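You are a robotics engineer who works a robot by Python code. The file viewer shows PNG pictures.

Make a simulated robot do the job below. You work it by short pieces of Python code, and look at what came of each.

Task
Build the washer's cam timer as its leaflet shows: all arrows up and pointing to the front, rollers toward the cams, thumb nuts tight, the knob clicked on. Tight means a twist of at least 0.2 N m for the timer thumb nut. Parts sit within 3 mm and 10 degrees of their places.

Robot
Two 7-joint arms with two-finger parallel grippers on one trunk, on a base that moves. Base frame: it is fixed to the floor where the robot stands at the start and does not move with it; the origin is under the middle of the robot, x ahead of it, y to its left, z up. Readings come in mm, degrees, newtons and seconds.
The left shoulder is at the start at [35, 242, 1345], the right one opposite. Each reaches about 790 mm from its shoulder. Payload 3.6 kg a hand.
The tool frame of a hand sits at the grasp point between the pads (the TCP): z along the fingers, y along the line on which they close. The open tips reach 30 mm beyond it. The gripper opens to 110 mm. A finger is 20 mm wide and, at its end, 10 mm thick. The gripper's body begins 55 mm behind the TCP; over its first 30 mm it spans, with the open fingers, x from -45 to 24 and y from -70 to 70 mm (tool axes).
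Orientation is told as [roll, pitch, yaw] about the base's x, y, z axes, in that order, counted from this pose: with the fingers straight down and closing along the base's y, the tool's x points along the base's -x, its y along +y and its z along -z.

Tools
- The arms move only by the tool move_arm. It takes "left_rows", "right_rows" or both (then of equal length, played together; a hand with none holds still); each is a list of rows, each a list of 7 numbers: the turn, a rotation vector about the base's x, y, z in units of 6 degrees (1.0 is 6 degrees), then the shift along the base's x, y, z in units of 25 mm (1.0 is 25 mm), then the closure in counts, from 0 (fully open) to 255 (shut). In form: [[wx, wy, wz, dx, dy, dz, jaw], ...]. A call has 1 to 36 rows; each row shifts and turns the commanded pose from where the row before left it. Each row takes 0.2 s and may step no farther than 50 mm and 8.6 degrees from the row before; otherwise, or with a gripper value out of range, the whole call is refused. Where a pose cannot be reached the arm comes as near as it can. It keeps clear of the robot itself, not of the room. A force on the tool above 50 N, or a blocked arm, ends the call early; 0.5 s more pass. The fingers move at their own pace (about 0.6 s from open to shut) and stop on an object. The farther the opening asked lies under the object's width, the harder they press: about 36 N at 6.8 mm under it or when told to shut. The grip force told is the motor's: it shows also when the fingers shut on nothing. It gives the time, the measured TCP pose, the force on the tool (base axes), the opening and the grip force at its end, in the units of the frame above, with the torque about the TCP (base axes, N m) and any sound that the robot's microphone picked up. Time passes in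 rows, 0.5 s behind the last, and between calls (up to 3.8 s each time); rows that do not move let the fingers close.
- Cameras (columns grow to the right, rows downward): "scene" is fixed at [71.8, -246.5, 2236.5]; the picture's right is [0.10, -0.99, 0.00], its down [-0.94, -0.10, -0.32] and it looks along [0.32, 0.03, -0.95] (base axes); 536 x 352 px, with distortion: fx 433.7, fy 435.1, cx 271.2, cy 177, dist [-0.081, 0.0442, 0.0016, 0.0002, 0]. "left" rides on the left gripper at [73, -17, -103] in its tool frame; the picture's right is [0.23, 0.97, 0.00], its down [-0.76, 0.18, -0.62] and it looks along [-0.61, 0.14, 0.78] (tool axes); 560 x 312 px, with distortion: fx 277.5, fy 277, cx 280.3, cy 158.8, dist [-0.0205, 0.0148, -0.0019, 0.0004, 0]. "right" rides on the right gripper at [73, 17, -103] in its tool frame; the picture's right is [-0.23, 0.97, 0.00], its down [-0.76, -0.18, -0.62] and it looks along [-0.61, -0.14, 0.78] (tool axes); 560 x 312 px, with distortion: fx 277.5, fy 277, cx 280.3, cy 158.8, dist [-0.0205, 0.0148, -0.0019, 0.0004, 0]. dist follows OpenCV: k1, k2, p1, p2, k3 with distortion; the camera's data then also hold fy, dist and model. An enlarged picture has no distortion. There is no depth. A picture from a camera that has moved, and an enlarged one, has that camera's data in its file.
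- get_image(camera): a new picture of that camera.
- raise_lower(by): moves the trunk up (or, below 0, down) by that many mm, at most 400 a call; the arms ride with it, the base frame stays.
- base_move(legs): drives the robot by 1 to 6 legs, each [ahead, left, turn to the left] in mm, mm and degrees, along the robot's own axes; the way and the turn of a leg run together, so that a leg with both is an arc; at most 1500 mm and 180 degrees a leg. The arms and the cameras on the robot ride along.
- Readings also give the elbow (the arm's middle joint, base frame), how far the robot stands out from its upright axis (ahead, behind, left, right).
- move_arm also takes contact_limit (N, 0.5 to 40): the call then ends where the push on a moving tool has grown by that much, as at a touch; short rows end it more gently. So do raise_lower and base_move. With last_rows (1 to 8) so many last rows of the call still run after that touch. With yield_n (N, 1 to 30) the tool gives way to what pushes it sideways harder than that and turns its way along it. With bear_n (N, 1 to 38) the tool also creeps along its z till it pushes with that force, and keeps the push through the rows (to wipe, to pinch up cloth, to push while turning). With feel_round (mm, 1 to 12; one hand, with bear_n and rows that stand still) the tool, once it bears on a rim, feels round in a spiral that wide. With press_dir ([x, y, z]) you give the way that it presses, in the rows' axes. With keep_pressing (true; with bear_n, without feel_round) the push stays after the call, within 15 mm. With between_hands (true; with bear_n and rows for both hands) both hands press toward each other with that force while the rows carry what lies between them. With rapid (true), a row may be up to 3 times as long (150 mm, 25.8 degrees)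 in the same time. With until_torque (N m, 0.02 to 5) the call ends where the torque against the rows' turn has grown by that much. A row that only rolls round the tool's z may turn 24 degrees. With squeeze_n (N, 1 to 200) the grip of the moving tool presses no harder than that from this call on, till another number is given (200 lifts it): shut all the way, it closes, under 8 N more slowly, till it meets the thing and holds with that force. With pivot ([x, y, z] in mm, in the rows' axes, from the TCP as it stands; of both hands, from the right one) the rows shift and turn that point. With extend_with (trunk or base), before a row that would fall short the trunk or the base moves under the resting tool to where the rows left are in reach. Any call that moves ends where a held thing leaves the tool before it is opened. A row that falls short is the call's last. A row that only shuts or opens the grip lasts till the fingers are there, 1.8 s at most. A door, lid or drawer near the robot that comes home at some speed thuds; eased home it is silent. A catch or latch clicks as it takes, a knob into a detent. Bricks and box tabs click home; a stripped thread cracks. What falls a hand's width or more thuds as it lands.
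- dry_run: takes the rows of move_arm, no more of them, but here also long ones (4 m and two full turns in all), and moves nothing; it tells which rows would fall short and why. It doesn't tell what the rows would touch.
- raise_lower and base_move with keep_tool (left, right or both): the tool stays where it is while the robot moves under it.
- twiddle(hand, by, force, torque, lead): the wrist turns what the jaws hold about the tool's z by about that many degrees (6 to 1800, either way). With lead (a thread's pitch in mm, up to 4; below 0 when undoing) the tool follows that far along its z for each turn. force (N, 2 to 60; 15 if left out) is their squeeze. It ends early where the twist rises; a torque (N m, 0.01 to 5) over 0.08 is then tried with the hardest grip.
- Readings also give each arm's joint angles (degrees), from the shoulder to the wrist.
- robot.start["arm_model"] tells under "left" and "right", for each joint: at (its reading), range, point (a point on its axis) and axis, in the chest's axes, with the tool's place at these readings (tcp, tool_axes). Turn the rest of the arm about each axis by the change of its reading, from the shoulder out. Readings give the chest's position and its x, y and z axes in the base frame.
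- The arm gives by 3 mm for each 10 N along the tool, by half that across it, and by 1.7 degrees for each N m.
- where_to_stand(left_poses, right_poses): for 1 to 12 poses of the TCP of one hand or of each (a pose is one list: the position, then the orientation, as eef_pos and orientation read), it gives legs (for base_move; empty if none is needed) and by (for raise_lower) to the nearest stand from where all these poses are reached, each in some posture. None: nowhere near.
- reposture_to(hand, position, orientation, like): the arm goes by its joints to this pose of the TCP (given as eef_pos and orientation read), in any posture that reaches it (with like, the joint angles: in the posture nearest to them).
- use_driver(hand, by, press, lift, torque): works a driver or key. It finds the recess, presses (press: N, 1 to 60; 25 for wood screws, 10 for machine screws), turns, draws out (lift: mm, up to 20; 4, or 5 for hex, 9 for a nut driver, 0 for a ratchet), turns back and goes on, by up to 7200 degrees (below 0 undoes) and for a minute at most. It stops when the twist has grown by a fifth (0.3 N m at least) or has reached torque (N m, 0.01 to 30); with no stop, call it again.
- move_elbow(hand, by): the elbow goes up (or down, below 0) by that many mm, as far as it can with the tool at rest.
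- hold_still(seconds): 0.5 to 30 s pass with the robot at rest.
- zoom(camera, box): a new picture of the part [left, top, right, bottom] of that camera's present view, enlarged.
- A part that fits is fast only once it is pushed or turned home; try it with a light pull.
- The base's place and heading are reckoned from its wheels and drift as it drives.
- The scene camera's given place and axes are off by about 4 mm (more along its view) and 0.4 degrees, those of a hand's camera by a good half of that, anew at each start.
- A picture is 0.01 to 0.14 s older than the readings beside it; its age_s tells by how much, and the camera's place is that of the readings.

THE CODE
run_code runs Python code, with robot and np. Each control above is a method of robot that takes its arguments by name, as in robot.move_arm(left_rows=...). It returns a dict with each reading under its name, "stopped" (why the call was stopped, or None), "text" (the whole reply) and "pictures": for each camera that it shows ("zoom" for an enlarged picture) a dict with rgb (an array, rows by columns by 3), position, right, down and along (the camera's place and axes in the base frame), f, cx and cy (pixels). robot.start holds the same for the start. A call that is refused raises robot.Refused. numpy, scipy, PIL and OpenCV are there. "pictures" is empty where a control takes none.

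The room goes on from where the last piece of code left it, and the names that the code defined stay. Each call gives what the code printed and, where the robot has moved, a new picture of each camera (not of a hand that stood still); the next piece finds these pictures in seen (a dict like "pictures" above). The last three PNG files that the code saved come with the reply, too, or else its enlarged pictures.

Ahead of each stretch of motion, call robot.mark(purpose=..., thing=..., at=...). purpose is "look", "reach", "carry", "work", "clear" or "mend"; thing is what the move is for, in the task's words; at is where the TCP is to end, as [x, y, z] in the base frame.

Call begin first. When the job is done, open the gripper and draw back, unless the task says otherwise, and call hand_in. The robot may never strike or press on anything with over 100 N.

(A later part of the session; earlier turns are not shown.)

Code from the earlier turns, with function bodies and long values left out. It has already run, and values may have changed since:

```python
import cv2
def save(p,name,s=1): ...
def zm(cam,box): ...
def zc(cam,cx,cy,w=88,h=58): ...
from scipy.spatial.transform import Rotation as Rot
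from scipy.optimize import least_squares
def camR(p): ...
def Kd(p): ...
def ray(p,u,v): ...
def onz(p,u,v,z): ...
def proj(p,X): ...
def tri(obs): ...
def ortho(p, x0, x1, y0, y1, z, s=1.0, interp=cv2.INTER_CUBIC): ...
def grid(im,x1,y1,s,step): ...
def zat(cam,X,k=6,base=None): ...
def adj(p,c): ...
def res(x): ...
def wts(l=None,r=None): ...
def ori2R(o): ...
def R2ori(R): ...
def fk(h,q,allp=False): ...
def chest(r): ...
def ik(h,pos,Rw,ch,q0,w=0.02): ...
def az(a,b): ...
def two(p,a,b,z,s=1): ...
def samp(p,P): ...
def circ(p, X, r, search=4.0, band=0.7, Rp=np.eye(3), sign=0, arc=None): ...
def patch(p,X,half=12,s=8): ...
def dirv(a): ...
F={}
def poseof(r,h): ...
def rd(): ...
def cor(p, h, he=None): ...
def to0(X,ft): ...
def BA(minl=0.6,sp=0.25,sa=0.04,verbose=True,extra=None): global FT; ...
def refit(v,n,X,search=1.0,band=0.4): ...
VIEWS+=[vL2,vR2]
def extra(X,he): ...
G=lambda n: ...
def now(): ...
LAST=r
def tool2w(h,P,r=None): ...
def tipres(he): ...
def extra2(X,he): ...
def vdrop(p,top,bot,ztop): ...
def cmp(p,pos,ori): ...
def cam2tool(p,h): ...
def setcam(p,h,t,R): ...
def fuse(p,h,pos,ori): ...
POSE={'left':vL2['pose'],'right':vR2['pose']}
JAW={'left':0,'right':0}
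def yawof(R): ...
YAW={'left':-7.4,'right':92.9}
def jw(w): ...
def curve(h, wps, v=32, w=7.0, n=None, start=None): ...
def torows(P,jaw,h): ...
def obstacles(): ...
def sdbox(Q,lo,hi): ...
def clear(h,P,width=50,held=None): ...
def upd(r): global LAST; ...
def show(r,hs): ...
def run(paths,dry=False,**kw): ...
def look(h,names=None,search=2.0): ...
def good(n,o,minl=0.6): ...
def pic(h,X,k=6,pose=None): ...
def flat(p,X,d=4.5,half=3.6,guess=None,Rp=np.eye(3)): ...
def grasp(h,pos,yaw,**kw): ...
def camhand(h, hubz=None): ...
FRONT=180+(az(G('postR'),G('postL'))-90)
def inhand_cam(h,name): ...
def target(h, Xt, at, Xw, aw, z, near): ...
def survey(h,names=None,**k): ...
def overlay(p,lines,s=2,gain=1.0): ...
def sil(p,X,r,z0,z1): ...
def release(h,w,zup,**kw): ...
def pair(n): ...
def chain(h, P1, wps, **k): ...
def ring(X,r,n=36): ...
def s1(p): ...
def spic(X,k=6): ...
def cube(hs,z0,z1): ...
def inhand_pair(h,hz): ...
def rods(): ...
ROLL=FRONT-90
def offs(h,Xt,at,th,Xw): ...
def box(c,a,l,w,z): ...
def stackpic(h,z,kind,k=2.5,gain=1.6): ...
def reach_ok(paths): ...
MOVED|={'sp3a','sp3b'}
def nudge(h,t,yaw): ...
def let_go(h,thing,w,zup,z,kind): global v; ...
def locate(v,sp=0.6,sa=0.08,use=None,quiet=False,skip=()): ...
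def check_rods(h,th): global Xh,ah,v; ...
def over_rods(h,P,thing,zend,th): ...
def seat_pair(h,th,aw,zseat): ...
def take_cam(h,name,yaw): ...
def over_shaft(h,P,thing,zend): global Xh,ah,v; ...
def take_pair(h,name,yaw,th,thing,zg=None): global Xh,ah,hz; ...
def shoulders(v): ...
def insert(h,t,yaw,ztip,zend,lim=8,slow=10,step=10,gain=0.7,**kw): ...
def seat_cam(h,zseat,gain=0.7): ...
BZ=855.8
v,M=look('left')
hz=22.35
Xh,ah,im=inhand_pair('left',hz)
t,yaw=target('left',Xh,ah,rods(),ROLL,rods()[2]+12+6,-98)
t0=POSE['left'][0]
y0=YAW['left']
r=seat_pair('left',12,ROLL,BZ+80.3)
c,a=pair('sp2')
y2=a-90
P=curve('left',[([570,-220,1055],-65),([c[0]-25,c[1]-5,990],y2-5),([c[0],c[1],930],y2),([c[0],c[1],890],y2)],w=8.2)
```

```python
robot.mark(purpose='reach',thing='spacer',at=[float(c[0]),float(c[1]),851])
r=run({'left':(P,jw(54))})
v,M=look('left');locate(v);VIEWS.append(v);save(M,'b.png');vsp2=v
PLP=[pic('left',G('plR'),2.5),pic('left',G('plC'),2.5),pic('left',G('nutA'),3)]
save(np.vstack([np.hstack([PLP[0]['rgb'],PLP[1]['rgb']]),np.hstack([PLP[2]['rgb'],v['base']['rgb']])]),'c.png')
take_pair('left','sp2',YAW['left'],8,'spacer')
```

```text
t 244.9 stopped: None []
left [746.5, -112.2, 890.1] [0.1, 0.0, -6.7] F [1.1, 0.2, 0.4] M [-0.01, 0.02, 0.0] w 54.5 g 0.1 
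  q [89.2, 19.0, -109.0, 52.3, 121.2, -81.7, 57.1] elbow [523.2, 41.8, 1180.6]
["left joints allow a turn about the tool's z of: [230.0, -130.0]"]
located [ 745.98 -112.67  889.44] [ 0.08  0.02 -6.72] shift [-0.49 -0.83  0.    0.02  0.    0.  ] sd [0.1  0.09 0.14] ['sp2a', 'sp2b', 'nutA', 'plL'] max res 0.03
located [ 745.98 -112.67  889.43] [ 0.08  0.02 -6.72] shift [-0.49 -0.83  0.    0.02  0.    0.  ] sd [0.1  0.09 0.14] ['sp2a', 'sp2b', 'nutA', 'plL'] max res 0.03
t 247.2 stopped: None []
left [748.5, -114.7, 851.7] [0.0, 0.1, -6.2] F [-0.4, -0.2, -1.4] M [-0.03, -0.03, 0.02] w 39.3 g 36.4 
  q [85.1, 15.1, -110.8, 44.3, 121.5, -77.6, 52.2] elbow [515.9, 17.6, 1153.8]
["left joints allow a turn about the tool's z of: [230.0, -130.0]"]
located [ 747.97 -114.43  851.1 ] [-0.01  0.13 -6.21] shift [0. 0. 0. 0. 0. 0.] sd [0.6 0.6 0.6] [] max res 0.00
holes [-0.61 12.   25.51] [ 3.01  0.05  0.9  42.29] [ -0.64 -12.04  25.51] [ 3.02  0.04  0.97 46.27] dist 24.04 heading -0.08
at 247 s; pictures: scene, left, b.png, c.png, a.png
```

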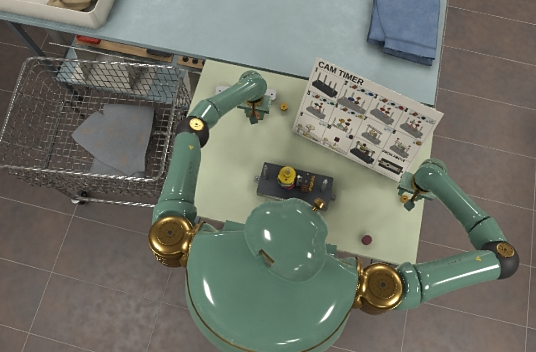

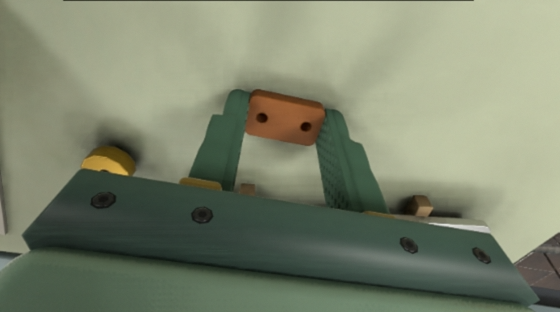

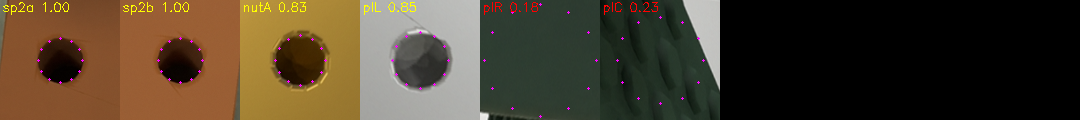

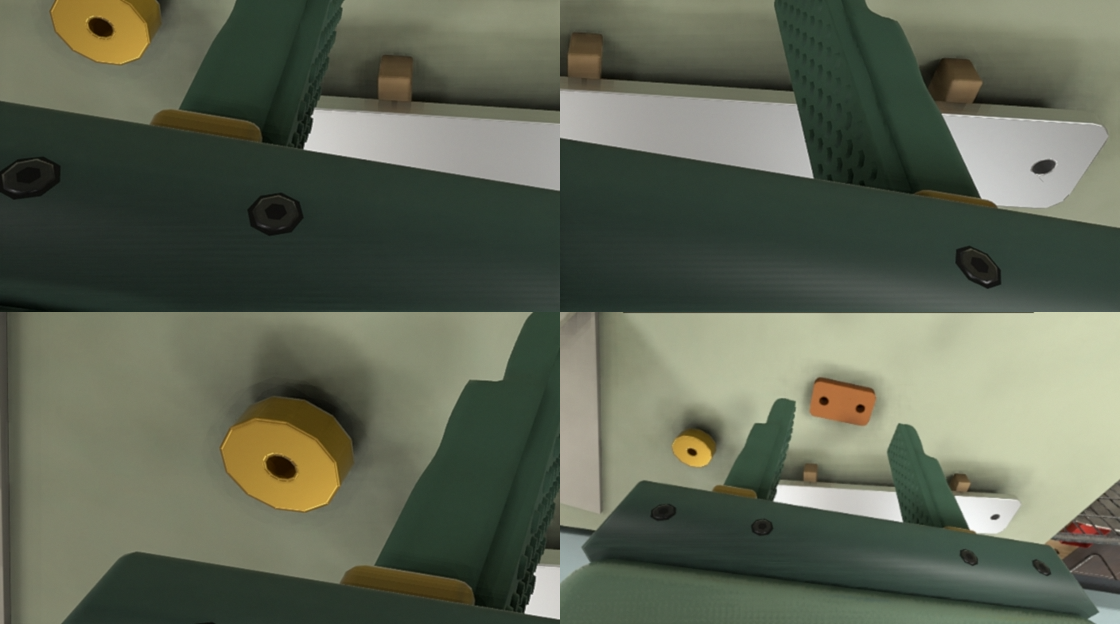

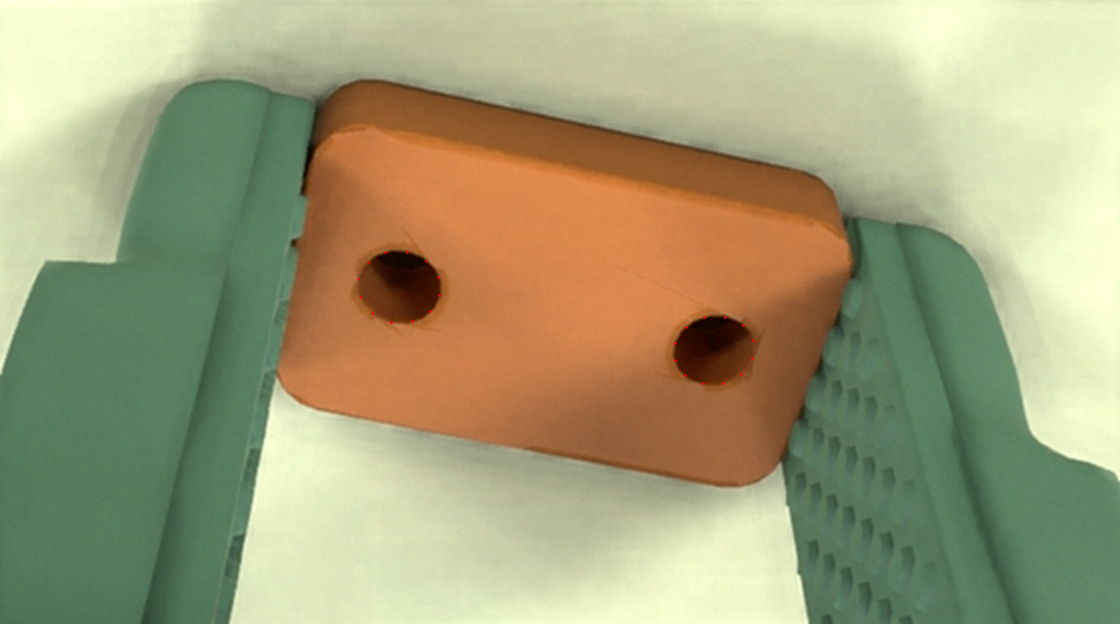

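```python
hz=25.35;Xh,ah,im=inhand_pair('left',hz)
t,yaw=target('left',Xh,ah,rods(),ROLL,rods()[2]+8+6,-98);print(t,yaw)
t0=POSE['left'][0];y0=YAW['left']
P=curve('left',[(t0+[0,0,70],y0),([660,-170,1040],-40),([515,-295,1070],yaw+5),(t+[0,0,40],yaw),(t,yaw)],w=8.2)
print(len(P),clear('left',P,40,(24,34)));reach_ok({'left':(P,255)})
over_rods('left',P,'spacer',BZ+92+33.4,8)
```

```text
holes [-0.51 11.96 25.35] [ 3.    0.05  0.92 41.38] [ -0.55 -12.05  25.35] [ 3.01  0.04  0.98 45.41] dist 24.01 heading -0.09
[ 490.3  -309.83  997.09] -97.89409296430065
19 {'finger': 11, 'body': 68, 'wrist': 103, 'cam': 94, 'held': 4}
every row is in reach
t 251.2 stopped: None []
left [491.9, -312.2, 996.9] [-0.4, 0.1, -97.8] F [-1.1, 0.4, 0.4] M [0.0, 0.0, 0.03] w 39.3 g 35.9 
  q [100.0, 6.7, -100.7, 102.3, 120.2, -94.9, 33.3] elbow [528.0, -28.8, 1239.2]
["left joints allow a turn about the tool's z of: [240.0, -190.0]"]
shaftS [-0.32 -0.48  0.  ] 6.05 0.36
postRS [-0.5  -0.33  0.  ] 5.68 0.77
located [ 491.59 -310.96  996.4 ] [ -0.41   0.08 -97.77] shift [ 0.38  0.44  0.06 -0.01 -0.01  0.03] sd [0.13 0.16 0.32] ['shaftS', 'postRS'] max res 0.09
holes [-0.5  11.94 25.35] [ 3.01  0.04  0.95 40.82] [ -0.53 -12.06  25.35] [ 3.02  0.03  0.95 38.91] dist 24.00 heading -0.07
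underside - tip [ 1.05 -1.04  5.31] heading 82.31 tilt [-0.41  0.08]
at 251 s; pictures: scene, left, a.png, b.png
```

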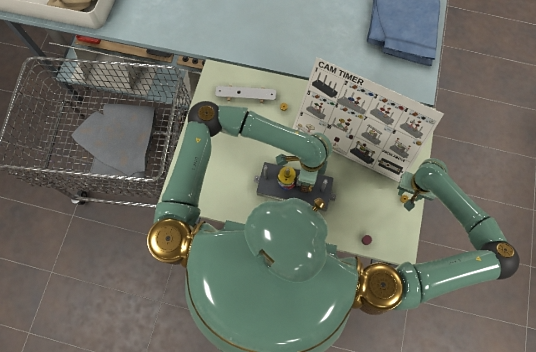

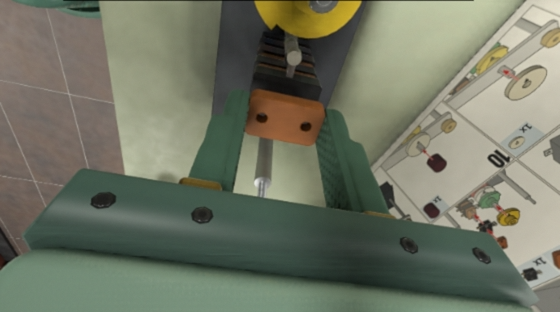

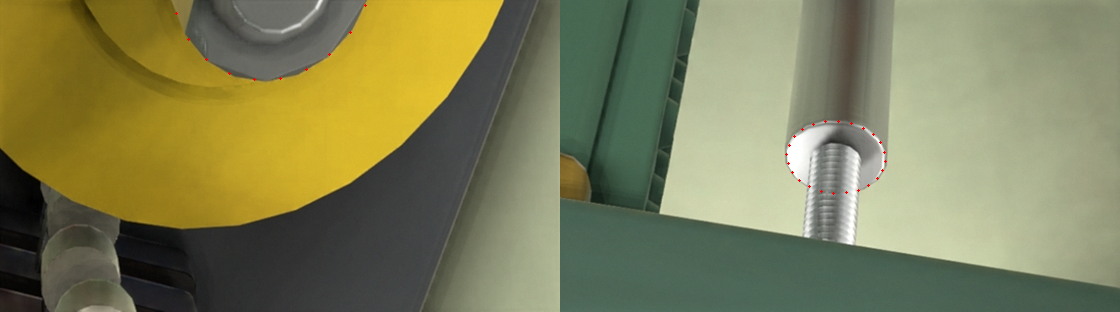

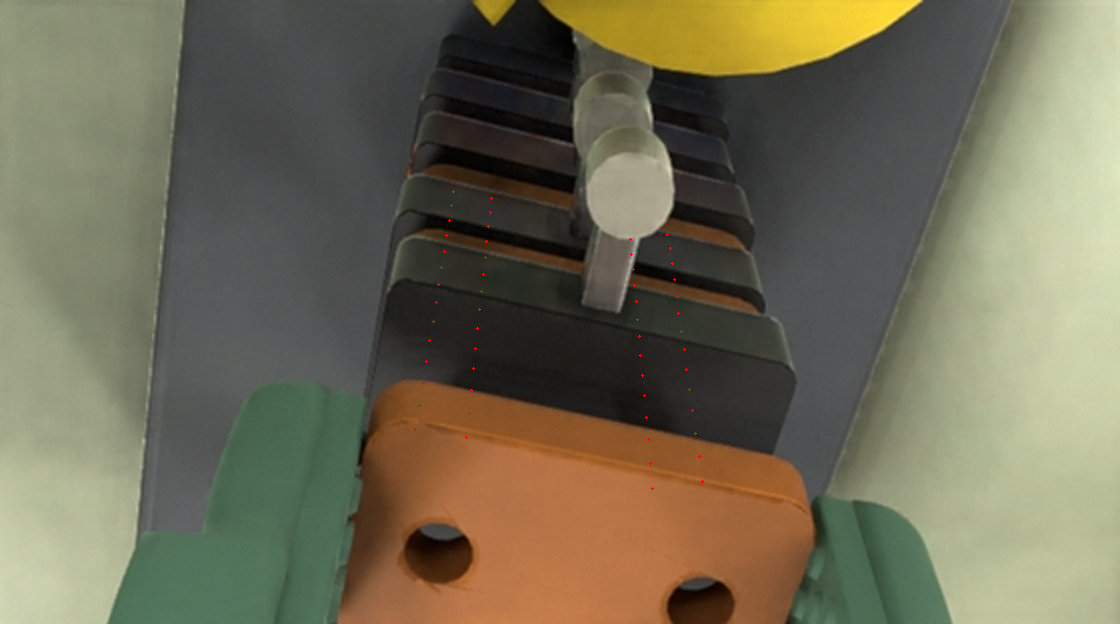

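```python
r=seat_pair('left',8,ROLL,BZ+92.3)
assert r['stopped'] is None
let_go('left','spacer',48,1030,BZ+100,'sp')
SD=BA(sp=0.55,sa=0.07,extra=extra2,verbose=False);locate(v)
for n in ('plL','plC','plR','nutA','postL','postR','shaft'): print(n,G(n),SD[n])
pa=az(G('plR'),G('plL'));pm=(G('plL')+G('plR'))/2;print(pa,pm)
def dry1(h,pos,yaw):
    t,R=POSE[h];return robot.dry_run(**{h+'_rows':[[0,0,float((yaw-YAW[h])/6)]+[float(a) for a in (np.array(pos)-t)/25]+[JAW[h]]]})['text']
print(dry1('left',[pm[0],pm[1],856],pa-180));print(dry1('left',[pm[0],pm[1],930],pa-180));print(dry1('left',[792,-214,851],-111));print(dry1('left',[792,-214,930],-111))
print(wts([[float(pm[0]),float(pm[1]),856,0,0,pa-180],[792,-214,851,0,0,-111],[495,-273,1040,0,0,-98],[508,-179,1000,0,0,-98]]))
```

```text
end 982.15
t 252.9 stopped: None []
left [490.3, -310.1, 983.4] [0.2, -0.3, -97.8] F [0.1, 0.0, -0.1] M [-0.01, 0.02, 0.01] w 39.3 g 35.8 
  q [98.4, 7.0, -101.6, 103.0, 117.1, -93.6, 33.7] elbow [526.5, -27.3, 1230.0]
["left joints allow a turn about the tool's z of: [240.0, -190.0]"]
t 254.6 stopped: None []
left [490.2, -310.4, 1031.5] [0.1, 0.1, -97.8] F [0.1, 0.3, -1.1] M [-0.01, 0.02, -0.01] w 48.4 g 0.0 
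  q [104.6, 7.3, -99.1, 103.7, 125.2, -96.4, 34.3] elbow [521.7, -27.5, 1265.2]
["left joints allow a turn about the tool's z of: [240.0, -180.0]"]
located [ 489.78 -308.7  1030.39] [  0.08   0.14 -97.73] shift [-0.3   0.59 -0.38  0.01  0.03  0.06] sd [0.11 0.18 0.29] ['rodB', 'rodF', 'postR'] max res 0.12
located [ 489.79 -308.7  1030.4 ] [  0.08   0.14 -97.74] shift [-0.29  0.59 -0.36  0.01  0.03  0.05] sd [0.11 0.18 0.29] ['rodB', 'rodF', 'postR'] max res 0.10
plL [828.81  24.56 835.36] [0.37 0.38 0.49]
plC [830.64 -45.45 835.36] [0.34 0.37 0.49]
plR [ 833.56 -165.45  835.36] [0.3  0.33 0.49]
nutA [ 791.3  -213.94  832.42] [0.25 0.3  0.48]
postL [ 508.22 -179.58  979.36] [0.18 0.17 0.46]
postR [ 482.31 -367.77  979.34] [0.18 0.18 0.46]
shaft [ 498.58 -248.94  990.29] [0.16 0.17 0.46]
91.4 [831.18 -70.44 835.36]
left hand would fall short: row 1 (row 1: the arm is stretched; short by 61.0 mm and 1.0 degrees; the last pose is in reach with the trunk moved by -200.0 mm; with extend_with the robot looks for a place from which the rows are in reach)
left hand would fall short: row 1 (row 1: the arm is stretched; short by 38.0 mm and 1.0 degrees; the last pose is in reach with the trunk moved by -200.0 mm; with extend_with the robot looks for a place from which the rows are in reach)
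left hand would fall short: row 1 (row 1: the arm is stretched; short by 55.0 mm and 2.0 degrees; the last pose is in reach with the trunk moved by -200.0 mm; with extend_with the robot looks for a place from which the rows are in reach)
left hand would fall short: row 1 (row 1: the arm is stretched; short by 31.0 mm and 1.0 degrees; the last pose is in reach with the trunk moved by -200.0 mm; with extend_with the robot looks for a place from which the rows are in reach)
legs: [[75.0, 75.0, 0.0], [0.0, 0.0, -15.0]]
by: -100.0
at 255 s; pictures: scene, left, a.png
```

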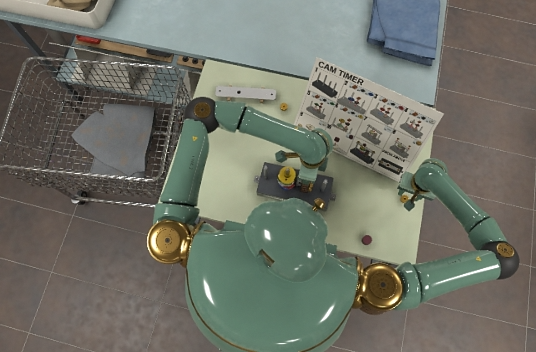

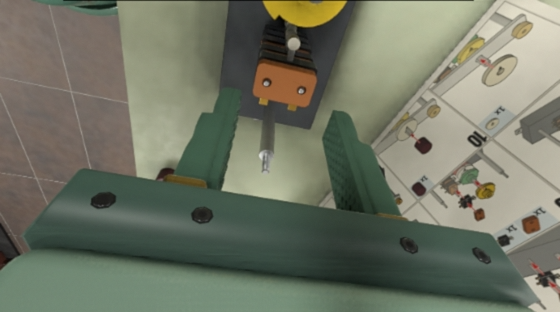

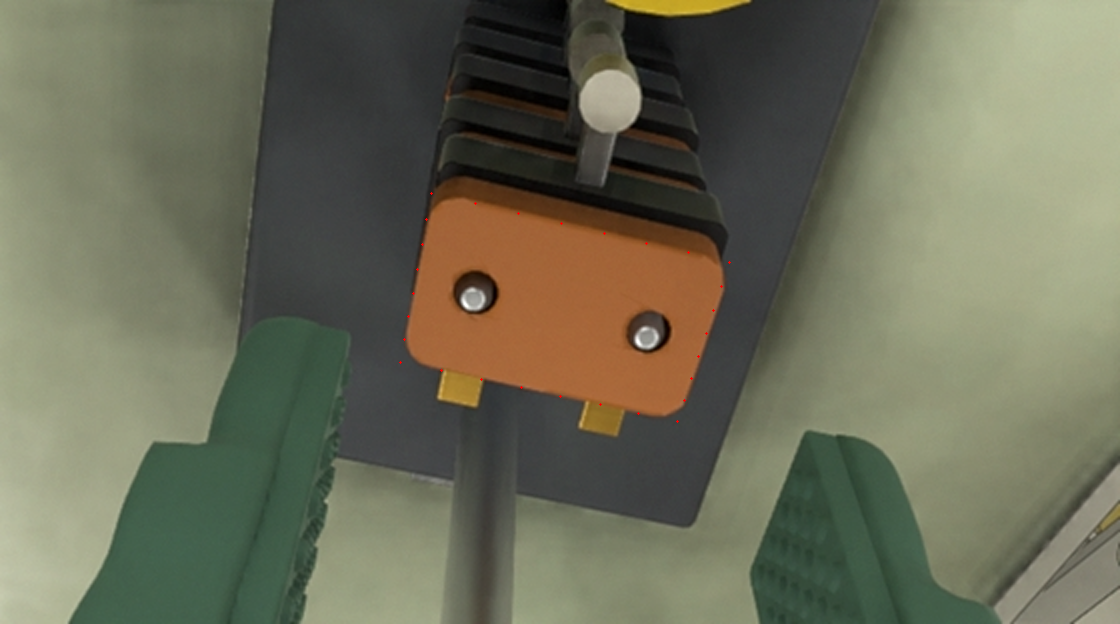

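```python
print(LAST['chest position'],LAST['robot x, y, heading'])
cp,cR=chest(LAST);b=np.r_[LAST['robot x, y, heading'][:2],0]
for turn in (-18,-21,-24):
    Rz=Rot.from_euler('z',turn,degrees=True).as_matrix();ch=(b+Rz@(cp-b),Rz@cR);print('turn',turn)
    for h,pos,yaw in (('left',[831,-70,856],-88.6),('left',[791,-214,851],-111),('left',[495,-274,1040],-97.8),('left',[495,-274,990],-97.8),('left',[508,-180,1030],-60),('left',[508,-180,1000],-60),('left',[433,110,851],0),('left',[433,110,890],0),('left',[498,-249,1035],-8),
        ('right',[491,-651,851],-15),('right',[482,-368,1020],-15),('right',[339,-527,855],0),('right',[498,-249,1045],0)):
        q,e=ik(h,pos,ori2R([0,0,yaw]),ch,np.array([95,40,-95,100,110,-92,30.]));print(' ',h,pos,q.round(),round(e,1),(ch[0]+ch[1]@fk(h,q,True)[2][3]).round())
```

```text
[163.1, -234.2, 1228.9] [124.0, -230.4, -7.4]
turn -18
  left [831, -70, 856] [ 76.  41. -88.  43. 113. -84. -37.] 0.0 [ 575.   28. 1140.]
  left [791, -214, 851] [ 77.  29. -90.  48. 108. -85. -40.] 0.0 [ 580.  -38. 1133.]
  left [495, -274, 1040] [ 107.   36. -101.  127.  124.  -98.   47.] 0.0 [ 590.   -4. 1271.]
  left [495, -274, 990] [  99.   36. -102.  126.  114.  -96.   47.] 0.0 [ 593.   -7. 1232.]
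  left [508, -180, 1030] [ 109.   56. -106.  138.  121.  -98.   76.] 0.0 [ 561.  101. 1263.]
  left [508, -180, 1000] [ 103.   56. -106.  138.  114.  -96.   76.] 0.0 [ 563.   99. 1241.]
  left [433, 110, 851] [  86.  117. -133.  136.   68.  -62.   72.] 0.0 [ 291.  277. 1229.]
  left [433, 110, 890] [  84.  123. -123.  141.   77.  -69.   69.] 0.0 [ 262.  276. 1244.]
  left [498, -249, 1035] [ 119.   38. -115.  131.  121.  -84.  129.] 0.0 [ 577.   14. 1316.]
  right [491, -651, 851] [  82.   37. -102.   82.  103.  -81.   61.] 0.0 [ 236. -730. 1153.]
  right [482, -368, 1020] [ 111.    6. -108.  102.  126.  -84.  106.] 0.0 [ 347. -608. 1298.]
  right [339, -527, 855] [  75.   47. -105.  126.   85.  -89.   86.] 0.0 [ 181. -752. 1134.]
  right [498, -249, 1045] [ 113.  -14. -103.   86.  134.  -89.   96.] 0.0 [ 377. -503. 1303.]
turn -21
  left [831, -70, 856] [ 76.  48. -89.  49. 113. -83. -35.] 0.0 [ 582.   39. 1145.]
  left [791, -214, 851] [ 77.  35. -91.  55. 108. -85. -38.] 0.0 [ 591.  -28. 1137.]
  left [495, -274, 1040] [ 107.   40. -101.  130.  124.  -98.   49.] 0.0 [ 599.   -7. 1270.]
  left [495, -274, 990] [  99.   40. -103.  129.  114.  -96.   49.] 0.0 [ 603.  -10. 1232.]
  left [508, -180, 1030] [ 109.   61. -106.  141.  121.  -99.   78.] 0.3 [ 567.  101. 1258.]
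  left [508, -180, 1000] [ 102.   61. -106.  141.  113.  -97.   78.] 0.0 [ 570.   99. 1238.]
  left [433, 110, 851] [  88.  124. -135.  136.   67.  -62.   69.] 0.0 [ 282.  269. 1230.]
  left [433, 110, 890] [  84.  129. -125.  141.   76.  -68.   66.] 0.3 [ 257.  266. 1248.]
  left [498, -249, 1035] [ 119.   42. -115.  134.  121.  -85.  132.] 0.0 [ 587.   12. 1312.]
  right [491, -651, 851] [  82.   32. -102.   78.  104.  -81.   60.] 0.0 [ 232. -721. 1150.]
  right [482, -368, 1020] [ 111.    3. -108.   99.  127.  -85.  104.] 0.0 [ 336. -603. 1296.]
  right [339, -527, 855] [  76.   43. -105.  123.   87.  -89.   85.] 0.0 [ 173. -747. 1133.]
  right [498, -249, 1045] [ 112.  -17. -102.   83.  134.  -90.   94.] 0.0 [ 365. -498. 1298.]
turn -24
  left [831, -70, 856] [ 75.  54. -90.  54. 113. -81. -34.] 0.0 [ 588.   47. 1151.]
  left [791, -214, 851] [ 77.  41. -91.  60. 108. -83. -35.] 0.0 [ 600.  -21. 1141.]
  left [495, -274, 1040] [ 108.   44. -102.  133.  124.  -98.   51.] 0.0 [ 608.  -11. 1270.]
  left [495, -274, 990] [  99.   44. -103.  132.  113.  -96.   51.] 0.0 [ 611.  -14. 1232.]
  left [508, -180, 1030] [ 118.   63. -116.  141.  121.  -94.   75.] 11.1 [ 574.   92. 1276.]
  left [508, -180, 1000] [ 109.   63. -114.  141.  113.  -93.   76.] 8.8 [ 578.   90. 1252.]
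  left [433, 110, 851] [  88.  130. -136.  136.   67.  -61.   66.] 0.0 [ 274.  259. 1232.]
  left [433, 110, 890] [  84.  135. -126.  141.   75.  -66.   63.] 0.0 [ 251.  255. 1252.]
  left [498, -249, 1035] [ 120.   47. -116.  136.  120.  -87.  134.] 0.0 [ 597.   10. 1307.]
  right [491, -651, 851] [  82.   27. -101.   74.  105.  -82.   57.] 0.0 [ 228. -710. 1147.]
  right [482, -368, 1020] [ 110.   -1. -107.   96.  127.  -86.  101.] 0.0 [ 326. -597. 1292.]
  right [339, -527, 855] [  77.   39. -105.  121.   88.  -89.   83.] 0.0 [ 165. -741. 1132.]
  right [498, -249, 1045] [109. -20. -99.  80. 133. -94.  94.] 0.0 [ 356. -496. 1283.]
at 255 s; pictures: none, as the robot has not moved
```

```python
vRb,M=look('right',names=['nutB']);locate(vRb);vLb=v
robot.mark(purpose='reach',thing='bridge plate',at=[831,-70,856])
r=robot.base_move(legs=[[0,0,-18.5]],keep_tool='both');upd(r);show(r,['left','right']);print(r['robot x, y, heading'],r['chest position'])
v,M=look('left',names=['rodB','rodF','postR','nutB','knob'],search=4);v2,M2=look('right',names=['nutB'],search=5);save(np.vstack([M,M2]),'a.png')
for vv in (v,v2):
    for n,o in vv['obs'].items(): print(n,onz(cor(o['p'],vv['h']),*o['uv'],G(n)[2])-G(n),round(o['r'],2),o['inl'])
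```

```text
located [ 490.47 -649.44  904.88] [  0.07  -0.25 -14.95] shift [ 0.12  0.43 -0.05  0.01 -0.    0.  ] sd [0.25 0.18 0.55] ['nutB'] max res 0.01
t 258.0 stopped: None []
left [490.5, -308.5, 1030.3] [0.0, 0.2, -97.7] F [0.0, 0.2, 0.7] M [0.01, 0.02, -0.02] w 48.4 g 0.1 
  q [108.8, 29.0, -104.4, 122.0, 122.6, -92.8, 46.7] elbow [591.4, -44.7, 1279.3]
right [492.6, -647.9, 904.0] [0.3, 0.0, -15.0] F [0.2, -0.2, 0.4] M [0.02, 0.02, 0.02] w 43.7 g 0.0 
  q [88.5, 38.5, -102.3, 87.7, 109.4, -86.0, 64.9] elbow [229.3, -739.6, 1182.2]
[121.9, -230.6, -25.6] [160.4, -245.7, 1228.5]
rodB [0.05 2.   0.  ] 1.64 1.0
rodF [-0.05  1.84  0.  ] 1.66 0.95
postR [0.3  1.62 0.  ] 1.98 1.0
knob [-1.8   0.53  0.  ] 14.5 0
nutB [2.5  2.62 0.  ] 3.34 0.9833333333333333
at 258 s; pictures: scene, a.png
```

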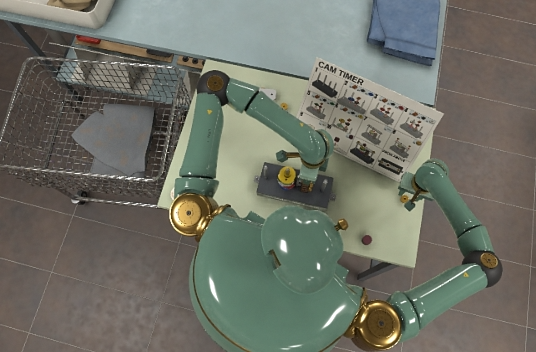

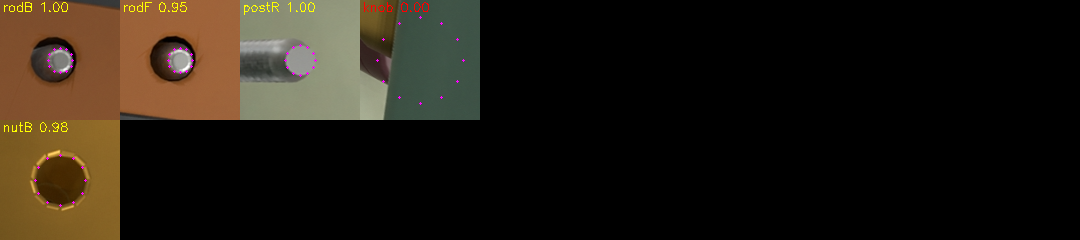

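```python
def shiftmap(dx,dy,dth,c=None):
    global FRONT,ROLL
    c=rods()*[1,1,0] if c is None else c;Rz=Rot.from_euler('z',dth,degrees=True).as_matrix()
    for n in F: F[n][0]=Rz@(F[n][0]-c)+c+[dx,dy,0]
    FRONT=180+np.degrees(np.arctan2(*(G('postL')-G('postR'))[1::-1]))-90;ROLL=FRONT-90
OLDV=VIEWS;VIEWS=[];F_old={n:F[n][0].copy() for n in F}
shiftmap(0.1,1.85,0.33);print(FRONT)
locate(v);locate(v2)
pm=(G('plL')+G('plR'))/2;pa=np.degrees(np.arctan2(*(G('plL')-G('plR'))[1::-1]));yP=pa-180;print(pm,yP)
P=curve('left',[([580,-220,1055],-95),([pm[0]-40,pm[1]-5,1000],yP),([pm[0],pm[1],940],yP),([pm[0],pm[1],900],yP)])
print(len(P),clear('left',P,66));reach_ok({'left':(np.vstack([P,P[-1]-[0,0,42,0,0,0]]),jw(64))})
robot.mark(purpose='reach',thing='bridge plate',at=[float(pm[0]),float(pm[1]),859])
r=run({'left':(P,jw(64))})
v,M=look('left',names=['plC','plL','plR','nutA'],search=3);save(M,'a.png')
for n,o in v['obs'].items(): print(n,onz(cor(o['p'],'left'),*o['uv'],G(n)[2])-G(n),round(o['r'],2),o['inl'])
```

```text
172.49198408903953
located [ 490.41 -308.44 1029.85] [  0.03   0.25 -97.74] shift [ 0.12 -0.24 -0.42  0.   -0.    0.  ] sd [0.11 0.17 0.29] ['rodB', 'rodF', 'postR'] max res 0.04
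located [ 491.65 -649.    904.37] [  0.31   0.05 -14.97] shift [-0.41 -0.73 -0.01 -0.02  0.01 -0.  ] sd [0.25 0.18 0.55] ['nutB'] max res 0.02
[829.9  -66.63 835.36] -88.23899768307825
19 {'finger': 16, 'body': 97, 'wrist': 149, 'cam': 127}
every row is in reach
t 262.0 stopped: None []
left [831.4, -66.0, 898.6] [0.0, -0.1, -88.3] F [-0.5, -0.1, 0.2] M [-0.02, 0.02, 0.02] w 64.4 g 0.1 
  q [85.6, 46.6, -99.2, 52.0, 119.4, -85.4, -32.7] elbow [579.9, 47.7, 1177.1]
["left joints allow a turn about the tool's z of: [140.0, -220.0]"]
plC [0.5  0.35 0.  ] 6.92 0.95
plR [0.73 0.68 0.  ] 3.76 0.9333333333333333
nutA [-1.78 -1.3   0.  ] 3.36 0.35
at 262 s; pictures: scene, left, a.png
```

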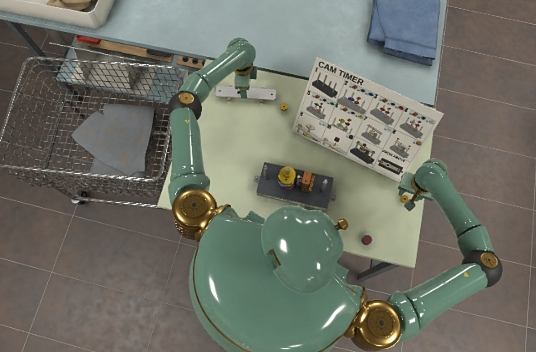

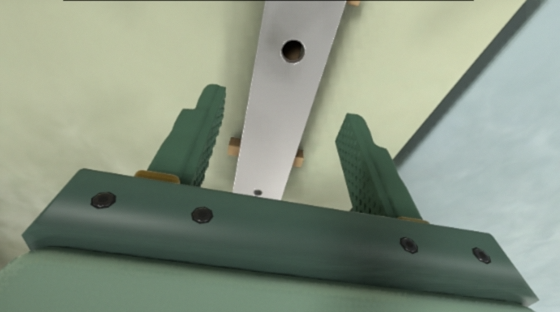

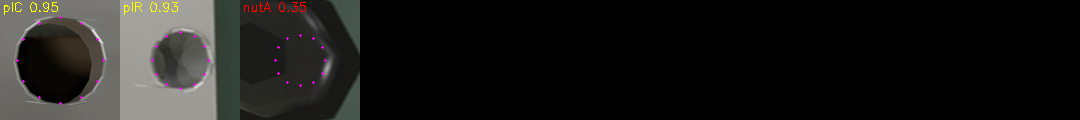

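```python
locate(v)
def edge_line(p,P0,u,n,ss,band=1.5):
    p=dict(p);p['_f']=np.sqrt(cv2.GaussianBlur(p['rgb'].astype(np.float32),(0,0),0.7)+8)*16
    ds=np.arange(-band,band+.001,.04);Pp=P0+ss[:,None,None]*u+ds[None,:,None]*n
    g=np.nan_to_num(np.linalg.norm(samp(p,Pp+.15*n)-samp(p,Pp-.15*n),axis=-1))
    w=np.clip(g-.7*g.max(1,keepdims=True),0,None);e=(w*ds).sum(1)/(w.sum(1)+1e-9);ok=g.max(1)>1.5
    return ss[ok],e[ok]
def fitline(S,E):
    c=least_squares(lambda c:c[0]*S+c[1]-E,[0,np.median(E)],loss='cauchy',f_scale=.06).x
    return np.degrees(np.arctan(c[0])),c[1],np.mean(np.abs(c[0]*S+c[1]-E)<.15)
pm=(G('plL')+G('plR'))/2;u=dirv(pa);nn=dirv(pa+90)
p=pic('left',pm+[0,-10,0],1.5)
save(ortho(p,pm[0]-40,pm[0]+40,pm[1]-110,pm[1]+60,pm[2],6),'a.png')
for sg in (1,-1):
    print(sg,fitline(*edge_line(p,pm+sg*21*nn,u,nn,np.linspace(-45,45,60),band=3)))
pq=PLP[1];A=onz(pq,520,117,835.36);print('plate thickness', vdrop(pq,(440,111.5),(438,105),835.36))
save(pq,'b.png',2)
```

```text
located [830.17 -66.29 899.8 ] [  0.    -0.05 -88.5 ] shift [-0.59 -0.24  0.36 -0.01  0.01 -0.07] sd [0.12 0.13 0.28] ['plC', 'plR'] max res 0.07
1 (np.float64(-0.2302457501667171), np.float64(0.0436971117834932), np.float64(1.0))
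-1 (np.float64(-0.00956272577290573), np.float64(0.10832479610304138), np.float64(0.9666666666666667))
plate thickness (array([805.97,  -0.82, 835.36]), np.float64(832.654335230448))
at 262 s; pictures: a.png, b.png
```

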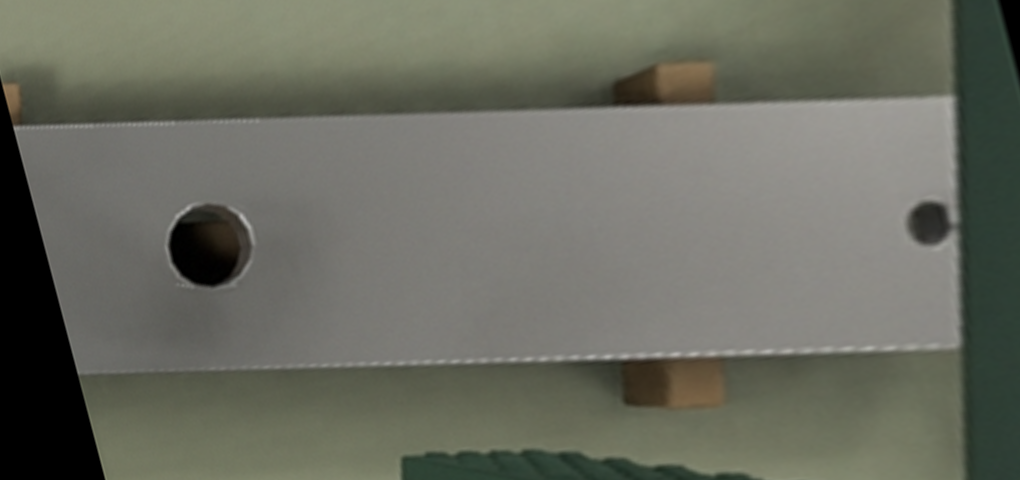

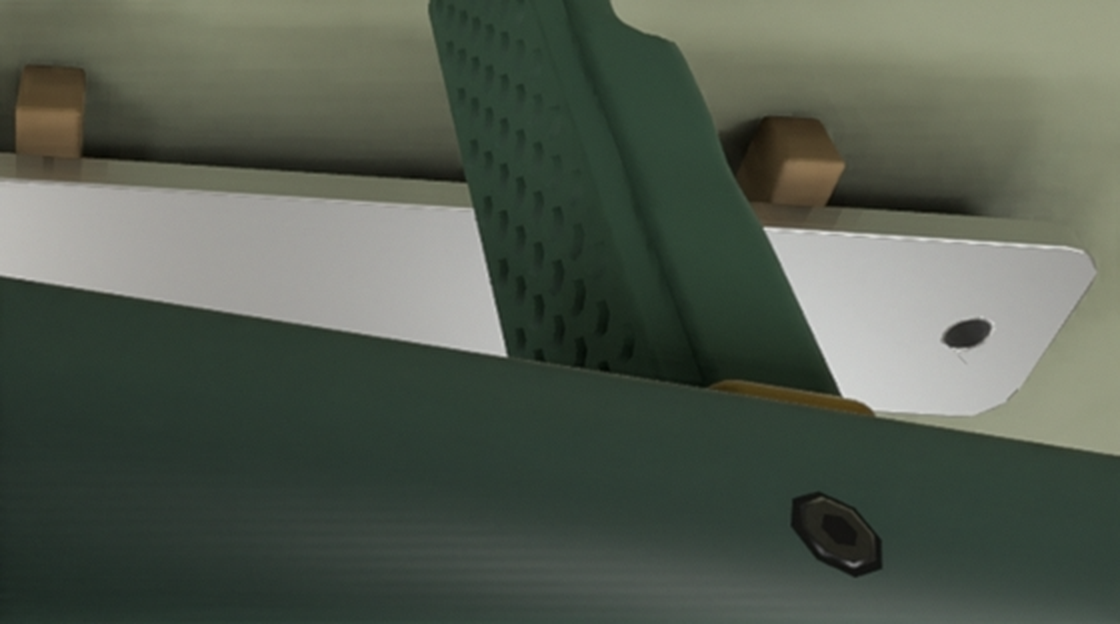

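```python
r=grasp('left',[pm[0],pm[1],858.5],yP);MOVED|={'plL','plC','plR'}
def inhand_plate(hz):
    t,R=POSE['left'];p=pic('left',t+R@[8,0,hz],1.6);pt=cor(setcam(p,'left',np.zeros(3),np.eye(3)),'left')
    p2=pic('left',t+R@[25,0,hz],5);pt2=cor(setcam(p2,'left',np.zeros(3),np.eye(3)),'left')
    C=circ(pt2,[25,0,hz],6.9,3);print('hole',C[0],np.round(C[1:],2))
    out=[]
    for sg in (1,-1):
        S,E=edge_line(pt,np.array([0,21.*sg,hz]),np.array([1.,0,0]),np.array([0,1.,0]),np.linspace(16,46,40),band=1.5)
        S2,E2=edge_line(pt,np.array([0,21.*sg,hz]),np.array([1.,0,0]),np.array([0,1.,0]),np.linspace(-46,-25,20),band=1.5)
        f=fitline(np.r_[S,S2],np.r_[E,E2]);out.append(f);print(sg,np.round(f,2),np.round(fitline(S,E),2))
    return C[0],out,pt,pt2
v,M=look('left',names=['nutA']);locate(v)
hz=POSE['left'][0][2]-pm[2];print(hz)
Cp,ed,pt,pt2=inhand_plate(hz);save(pt,'a.png',2)
```

```text
t 264.3 stopped: None []
left [829.5, -67.7, 858.7] [0.0, 0.0, -88.0] F [0.7, 0.3, 1.5] M [-0.02, -0.07, 0.03] w 41.2 g 36.1 
  q [80.3, 42.9, -97.7, 45.3, 117.9, -80.9, -36.9] elbow [578.8, 32.5, 1156.0]
["left joints allow a turn about the tool's z of: [130.0, -220.0]"]
located [829.76 -66.48 858.77] [ -0.02   0.06 -88.  ] shift [0. 0. 0. 0. 0. 0.] sd [0.6 0.6 0.6] [] max res 0.00
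23.408479948785953
hole [25.16  0.14 23.41] [ 6.9   0.06  0.93 77.25]
1 [ 0.22 -0.17  1.  ] [ 0.21 -0.16  1.  ]
-1 [ 0.5  -0.12  1.  ] [ 0.43 -0.08  1.  ]
at 264 s; pictures: scene, left, a.png
```

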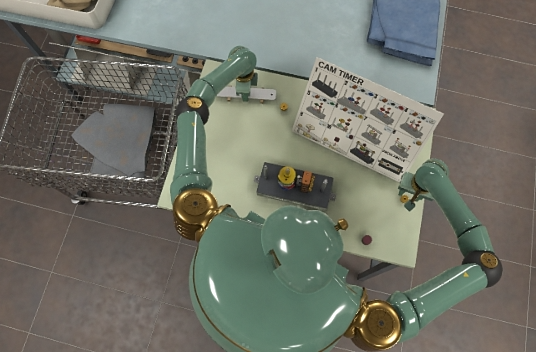

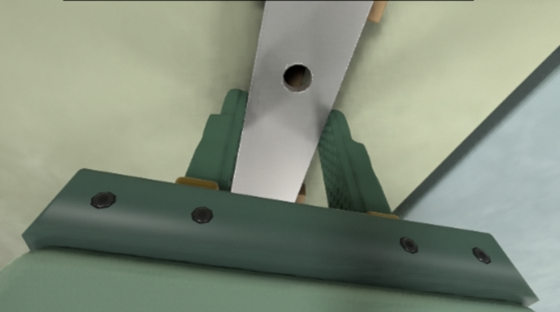

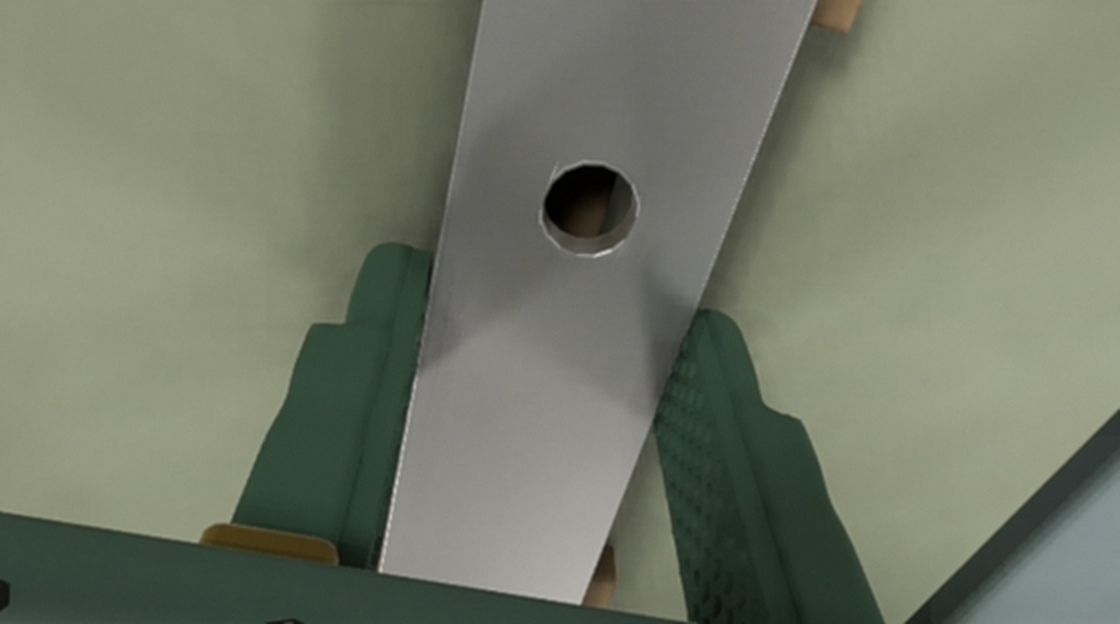

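```python
Xh=Cp.copy();ah=0.24
t,yaw=target('left',Xh,ah,G('shaft'),ROLL,G('shaft')[2]+6+4,-98);print(t,yaw)
t0=POSE['left'][0];y0=YAW['left']
P=curve('left',[(t0+[0,0,70],y0),([740,-90,1040],-91),([520,-250,1085],yaw),(t+[0,0,40],yaw),(t,yaw)],v=26)
O=obstacles();print(len(P),clear('left',P,42),min((sdbox((O[:,:3]-q[:3])@ori2R(q[3:]),[-112,-21,23],[112,21,30])).min() for q in P[:-3]))
reach_ok({'left':(P,255)})
robot.mark(purpose='carry',thing='bridge plate',at=[float(t[0]),float(t[1]),989])
r=run({'left':(P,255)})
Cp2,ed2,pt,pt2=inhand_plate(hz)
save(pt,'a.png',2);save(pt2,'b.png',2)
```

```text
[ 495.01 -271.98 1023.7 ] -97.26801591096047
25 {'finger': 23, 'body': 85, 'wrist': 153, 'cam': 129} 50.47232248420039
every row is in reach
t 269.5 stopped: None []
left [495.2, -273.6, 1023.7] [0.0, 0.2, -97.1] F [-0.8, -0.3, -1.6] M [0.01, 0.0, -0.02] w 41.2 g 35.8 
  q [107.6, 36.2, -104.9, 127.7, 120.1, -93.5, 46.6] elbow [588.7, -5.6, 1272.3]
["left joints allow a turn about the tool's z of: [260.0, -160.0]"]
hole [25.1   0.1  23.41] [ 6.93  0.08  0.9  49.42]
1 [ 0.22 -0.22  0.83] [-0.08 -0.08  0.8 ]
-1 [ 0.36 -0.19  0.93] [ 0.29 -0.15  0.9 ]
at 270 s; pictures: scene, left, a.png, b.png
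```

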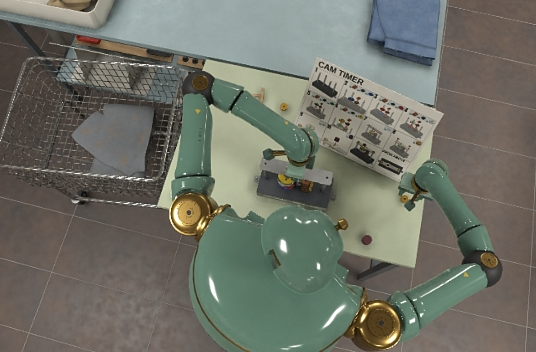

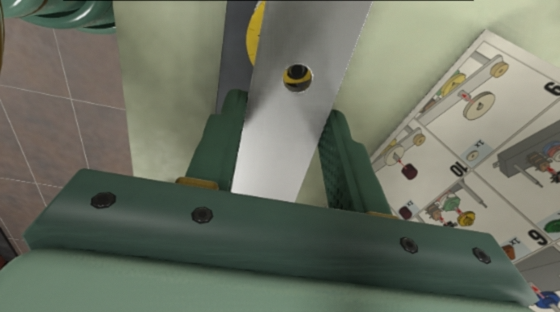

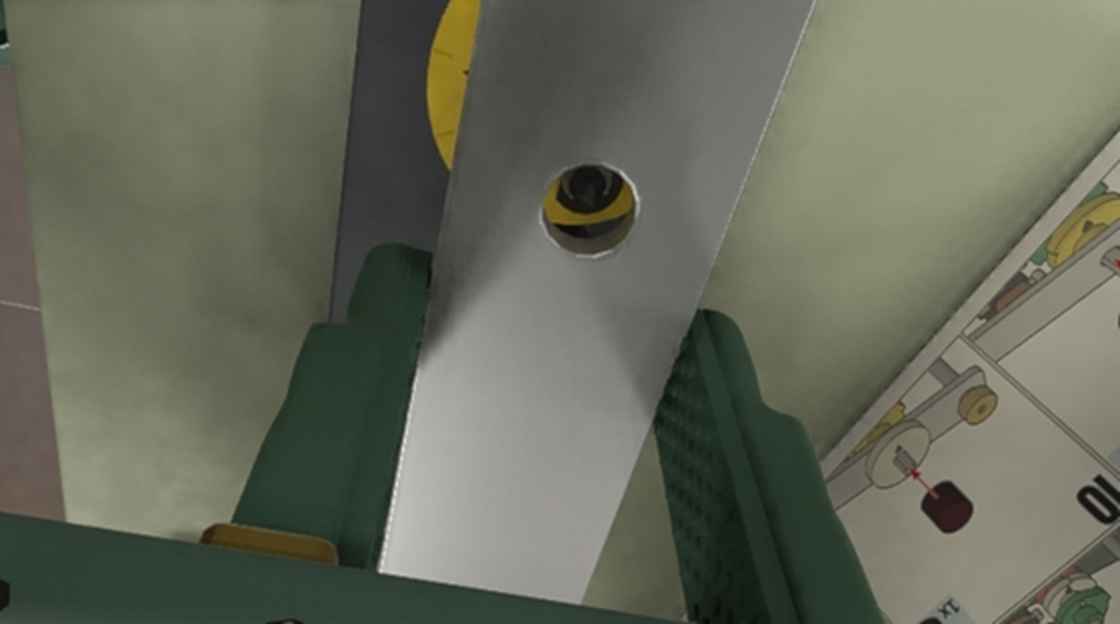

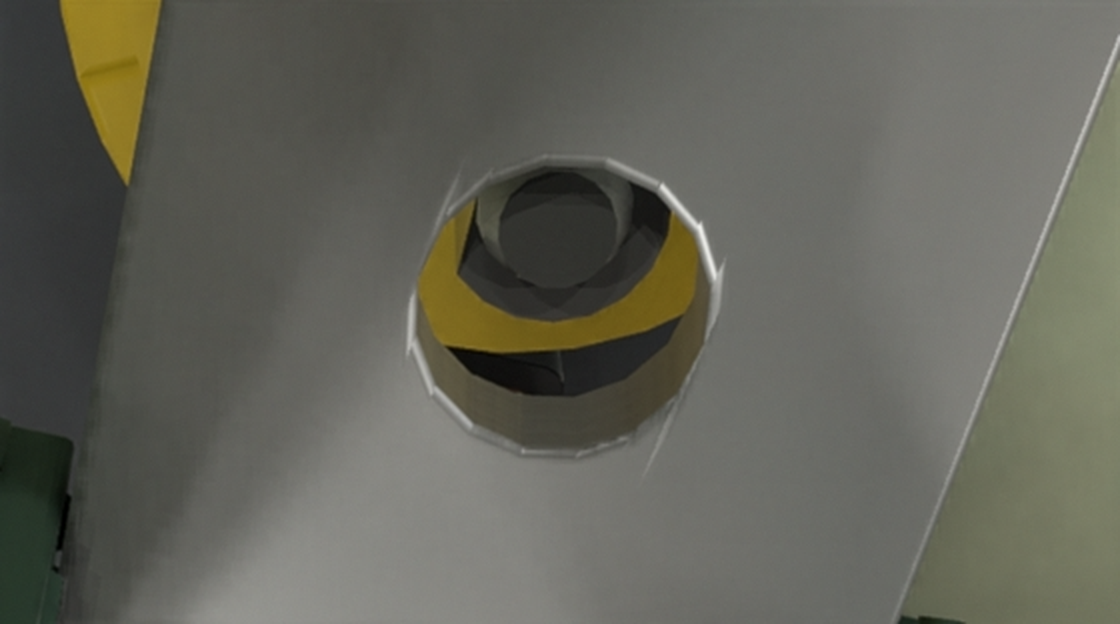

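```python
def plate_check():
    t,R=POSE['left'];zs=(R.T@(G('shaft')-t))[2]
    p2=pic('left',t+R@[25,0,hz+5],6);pt2=cor(setcam(p2,'left',np.zeros(3),np.eye(3)),'left')
    S=circ(pt2,[25,0,zs],3.0,2);Sh=circ(pt2,[25,0,zs+3],6.0,2,arc=(130,230))
    print('stub',S[0],np.round(S[1:],2),'shoulder',Sh[0],np.round(Sh[1:],2),'hole',Xh,'-> world offset of hole',R@((Xh-S[0])*[1,1,0]))
    save(overlay(pt2,[ring(S[0],S[1],16)],gain=2),'b.png')
    p=pic('left',G('shaft')*[1,1,0]+dirv(FRONT)*54+[0,-10,BZ],2)
    f=fitline(*edge_line(p,G('shaft')*[1,1,0]+dirv(FRONT)*54+[0,0,BZ],dirv(ROLL),dirv(FRONT),np.linspace(-40,25,60),band=3));print('base edge against map',np.round(f,2))
    print('plate heading',np.degrees(np.arctan2(*(R@dirv(ah))[1::-1])),'aim',ROLL,'tilt',R2ori(R)[:2])
    return S[0]
v,M=look('left',names=['knob']);POSE['left']=v['pose']
St=plate_check()
# the same edge in an earlier, well located view
print([ (i,vv['h'],vv['loc'][0].round()) for i,vv in enumerate(OLDV) if 'loc' in vv][-6:])
pb=cor(setcam(vLb['base'],'left',*vLb['loc']),'left');Fo=np.degrees(np.arctan2(*(F_old['postL']-F_old['postR'])[1::-1]))
print(fitline(*edge_line(pb,F_old['shaft']*[1,1,0]+dirv(Fo+90)*54+[0,0,BZ],dirv(Fo),dirv(Fo+90),np.linspace(-115,-35,60),band=3)))
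```

```text
stub [25.53  0.08 32.8 ] [ 3.05  0.08  0.72 37.3 ] shoulder [28.2  -1.53 35.8 ] [10.69  0.09  0.5  64.18] hole [25.16  0.14 23.41] -> world offset of hole [ 0.   -0.38 -0.  ]
base edge against map [0.06 0.82 0.97]
plate heading 82.65284560318324 aim 82.49198408903953 tilt [0.02 0.18]
[(23, 'left', array([ 491., -311., 1030.])), (24, 'left', array([ 490., -310., 1030.])), (25, 'left', array([ 499., -249., 1037.])), (27, 'left', array([ 491., -310., 1029.])), (28, 'left', array([ 746., -113.,  889.])), (29, 'left', array([ 490., -309., 1030.]))]
(np.float64(-0.34988423054174167), np.float64(0.535883927918429), np.float64(0.6896551724137931))
at 270 s; pictures: b.png
```

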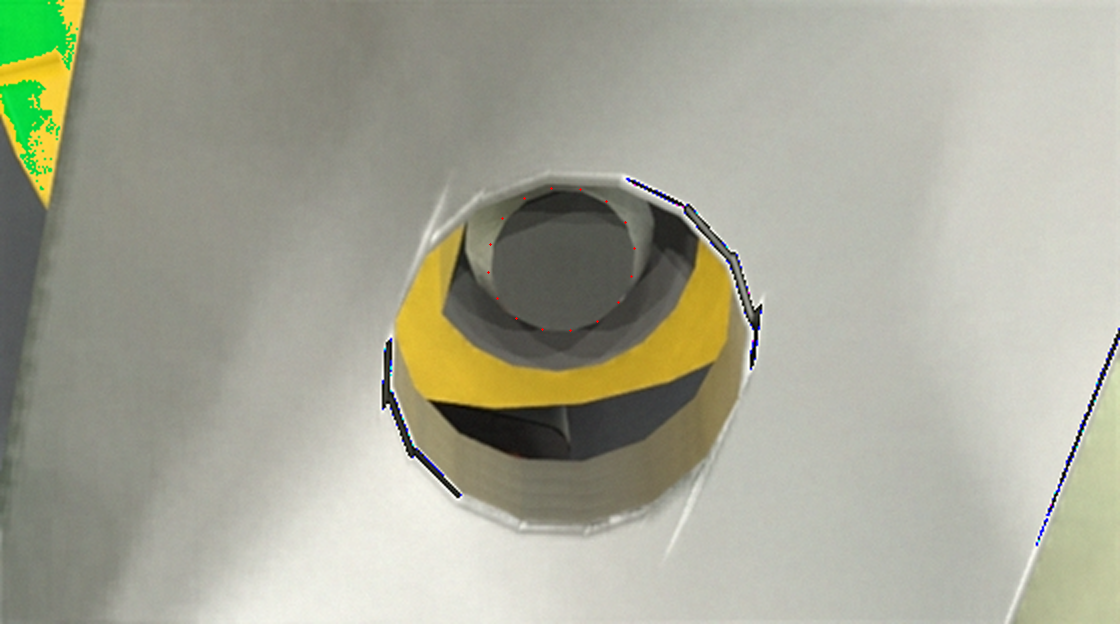

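```python
t,R=POSE['left'];tt=t+[0,0.38,0]
r=insert('left',tt,YAW['left']-0.14,G('shaft')[2]+hz+6,G('postL')[2]-20+0.3+hz+6,slow=20,step=6,gain=0.9)
```

```text
t 272.2 stopped: None []
left [495.3, -271.4, 989.2] [0.0, 0.2, -97.1] F [-0.7, -0.5, -1.6] M [-0.02, -0.01, -0.03] w 41.2 g 36.0 
  q [102.8, 35.7, -106.8, 126.9, 113.3, -91.5, 46.7] elbow [592.9, -9.1, 1250.2]
["left joints allow a turn about the tool's z of: [250.0, -150.0]"]
at 272 s; pictures: scene, left
```

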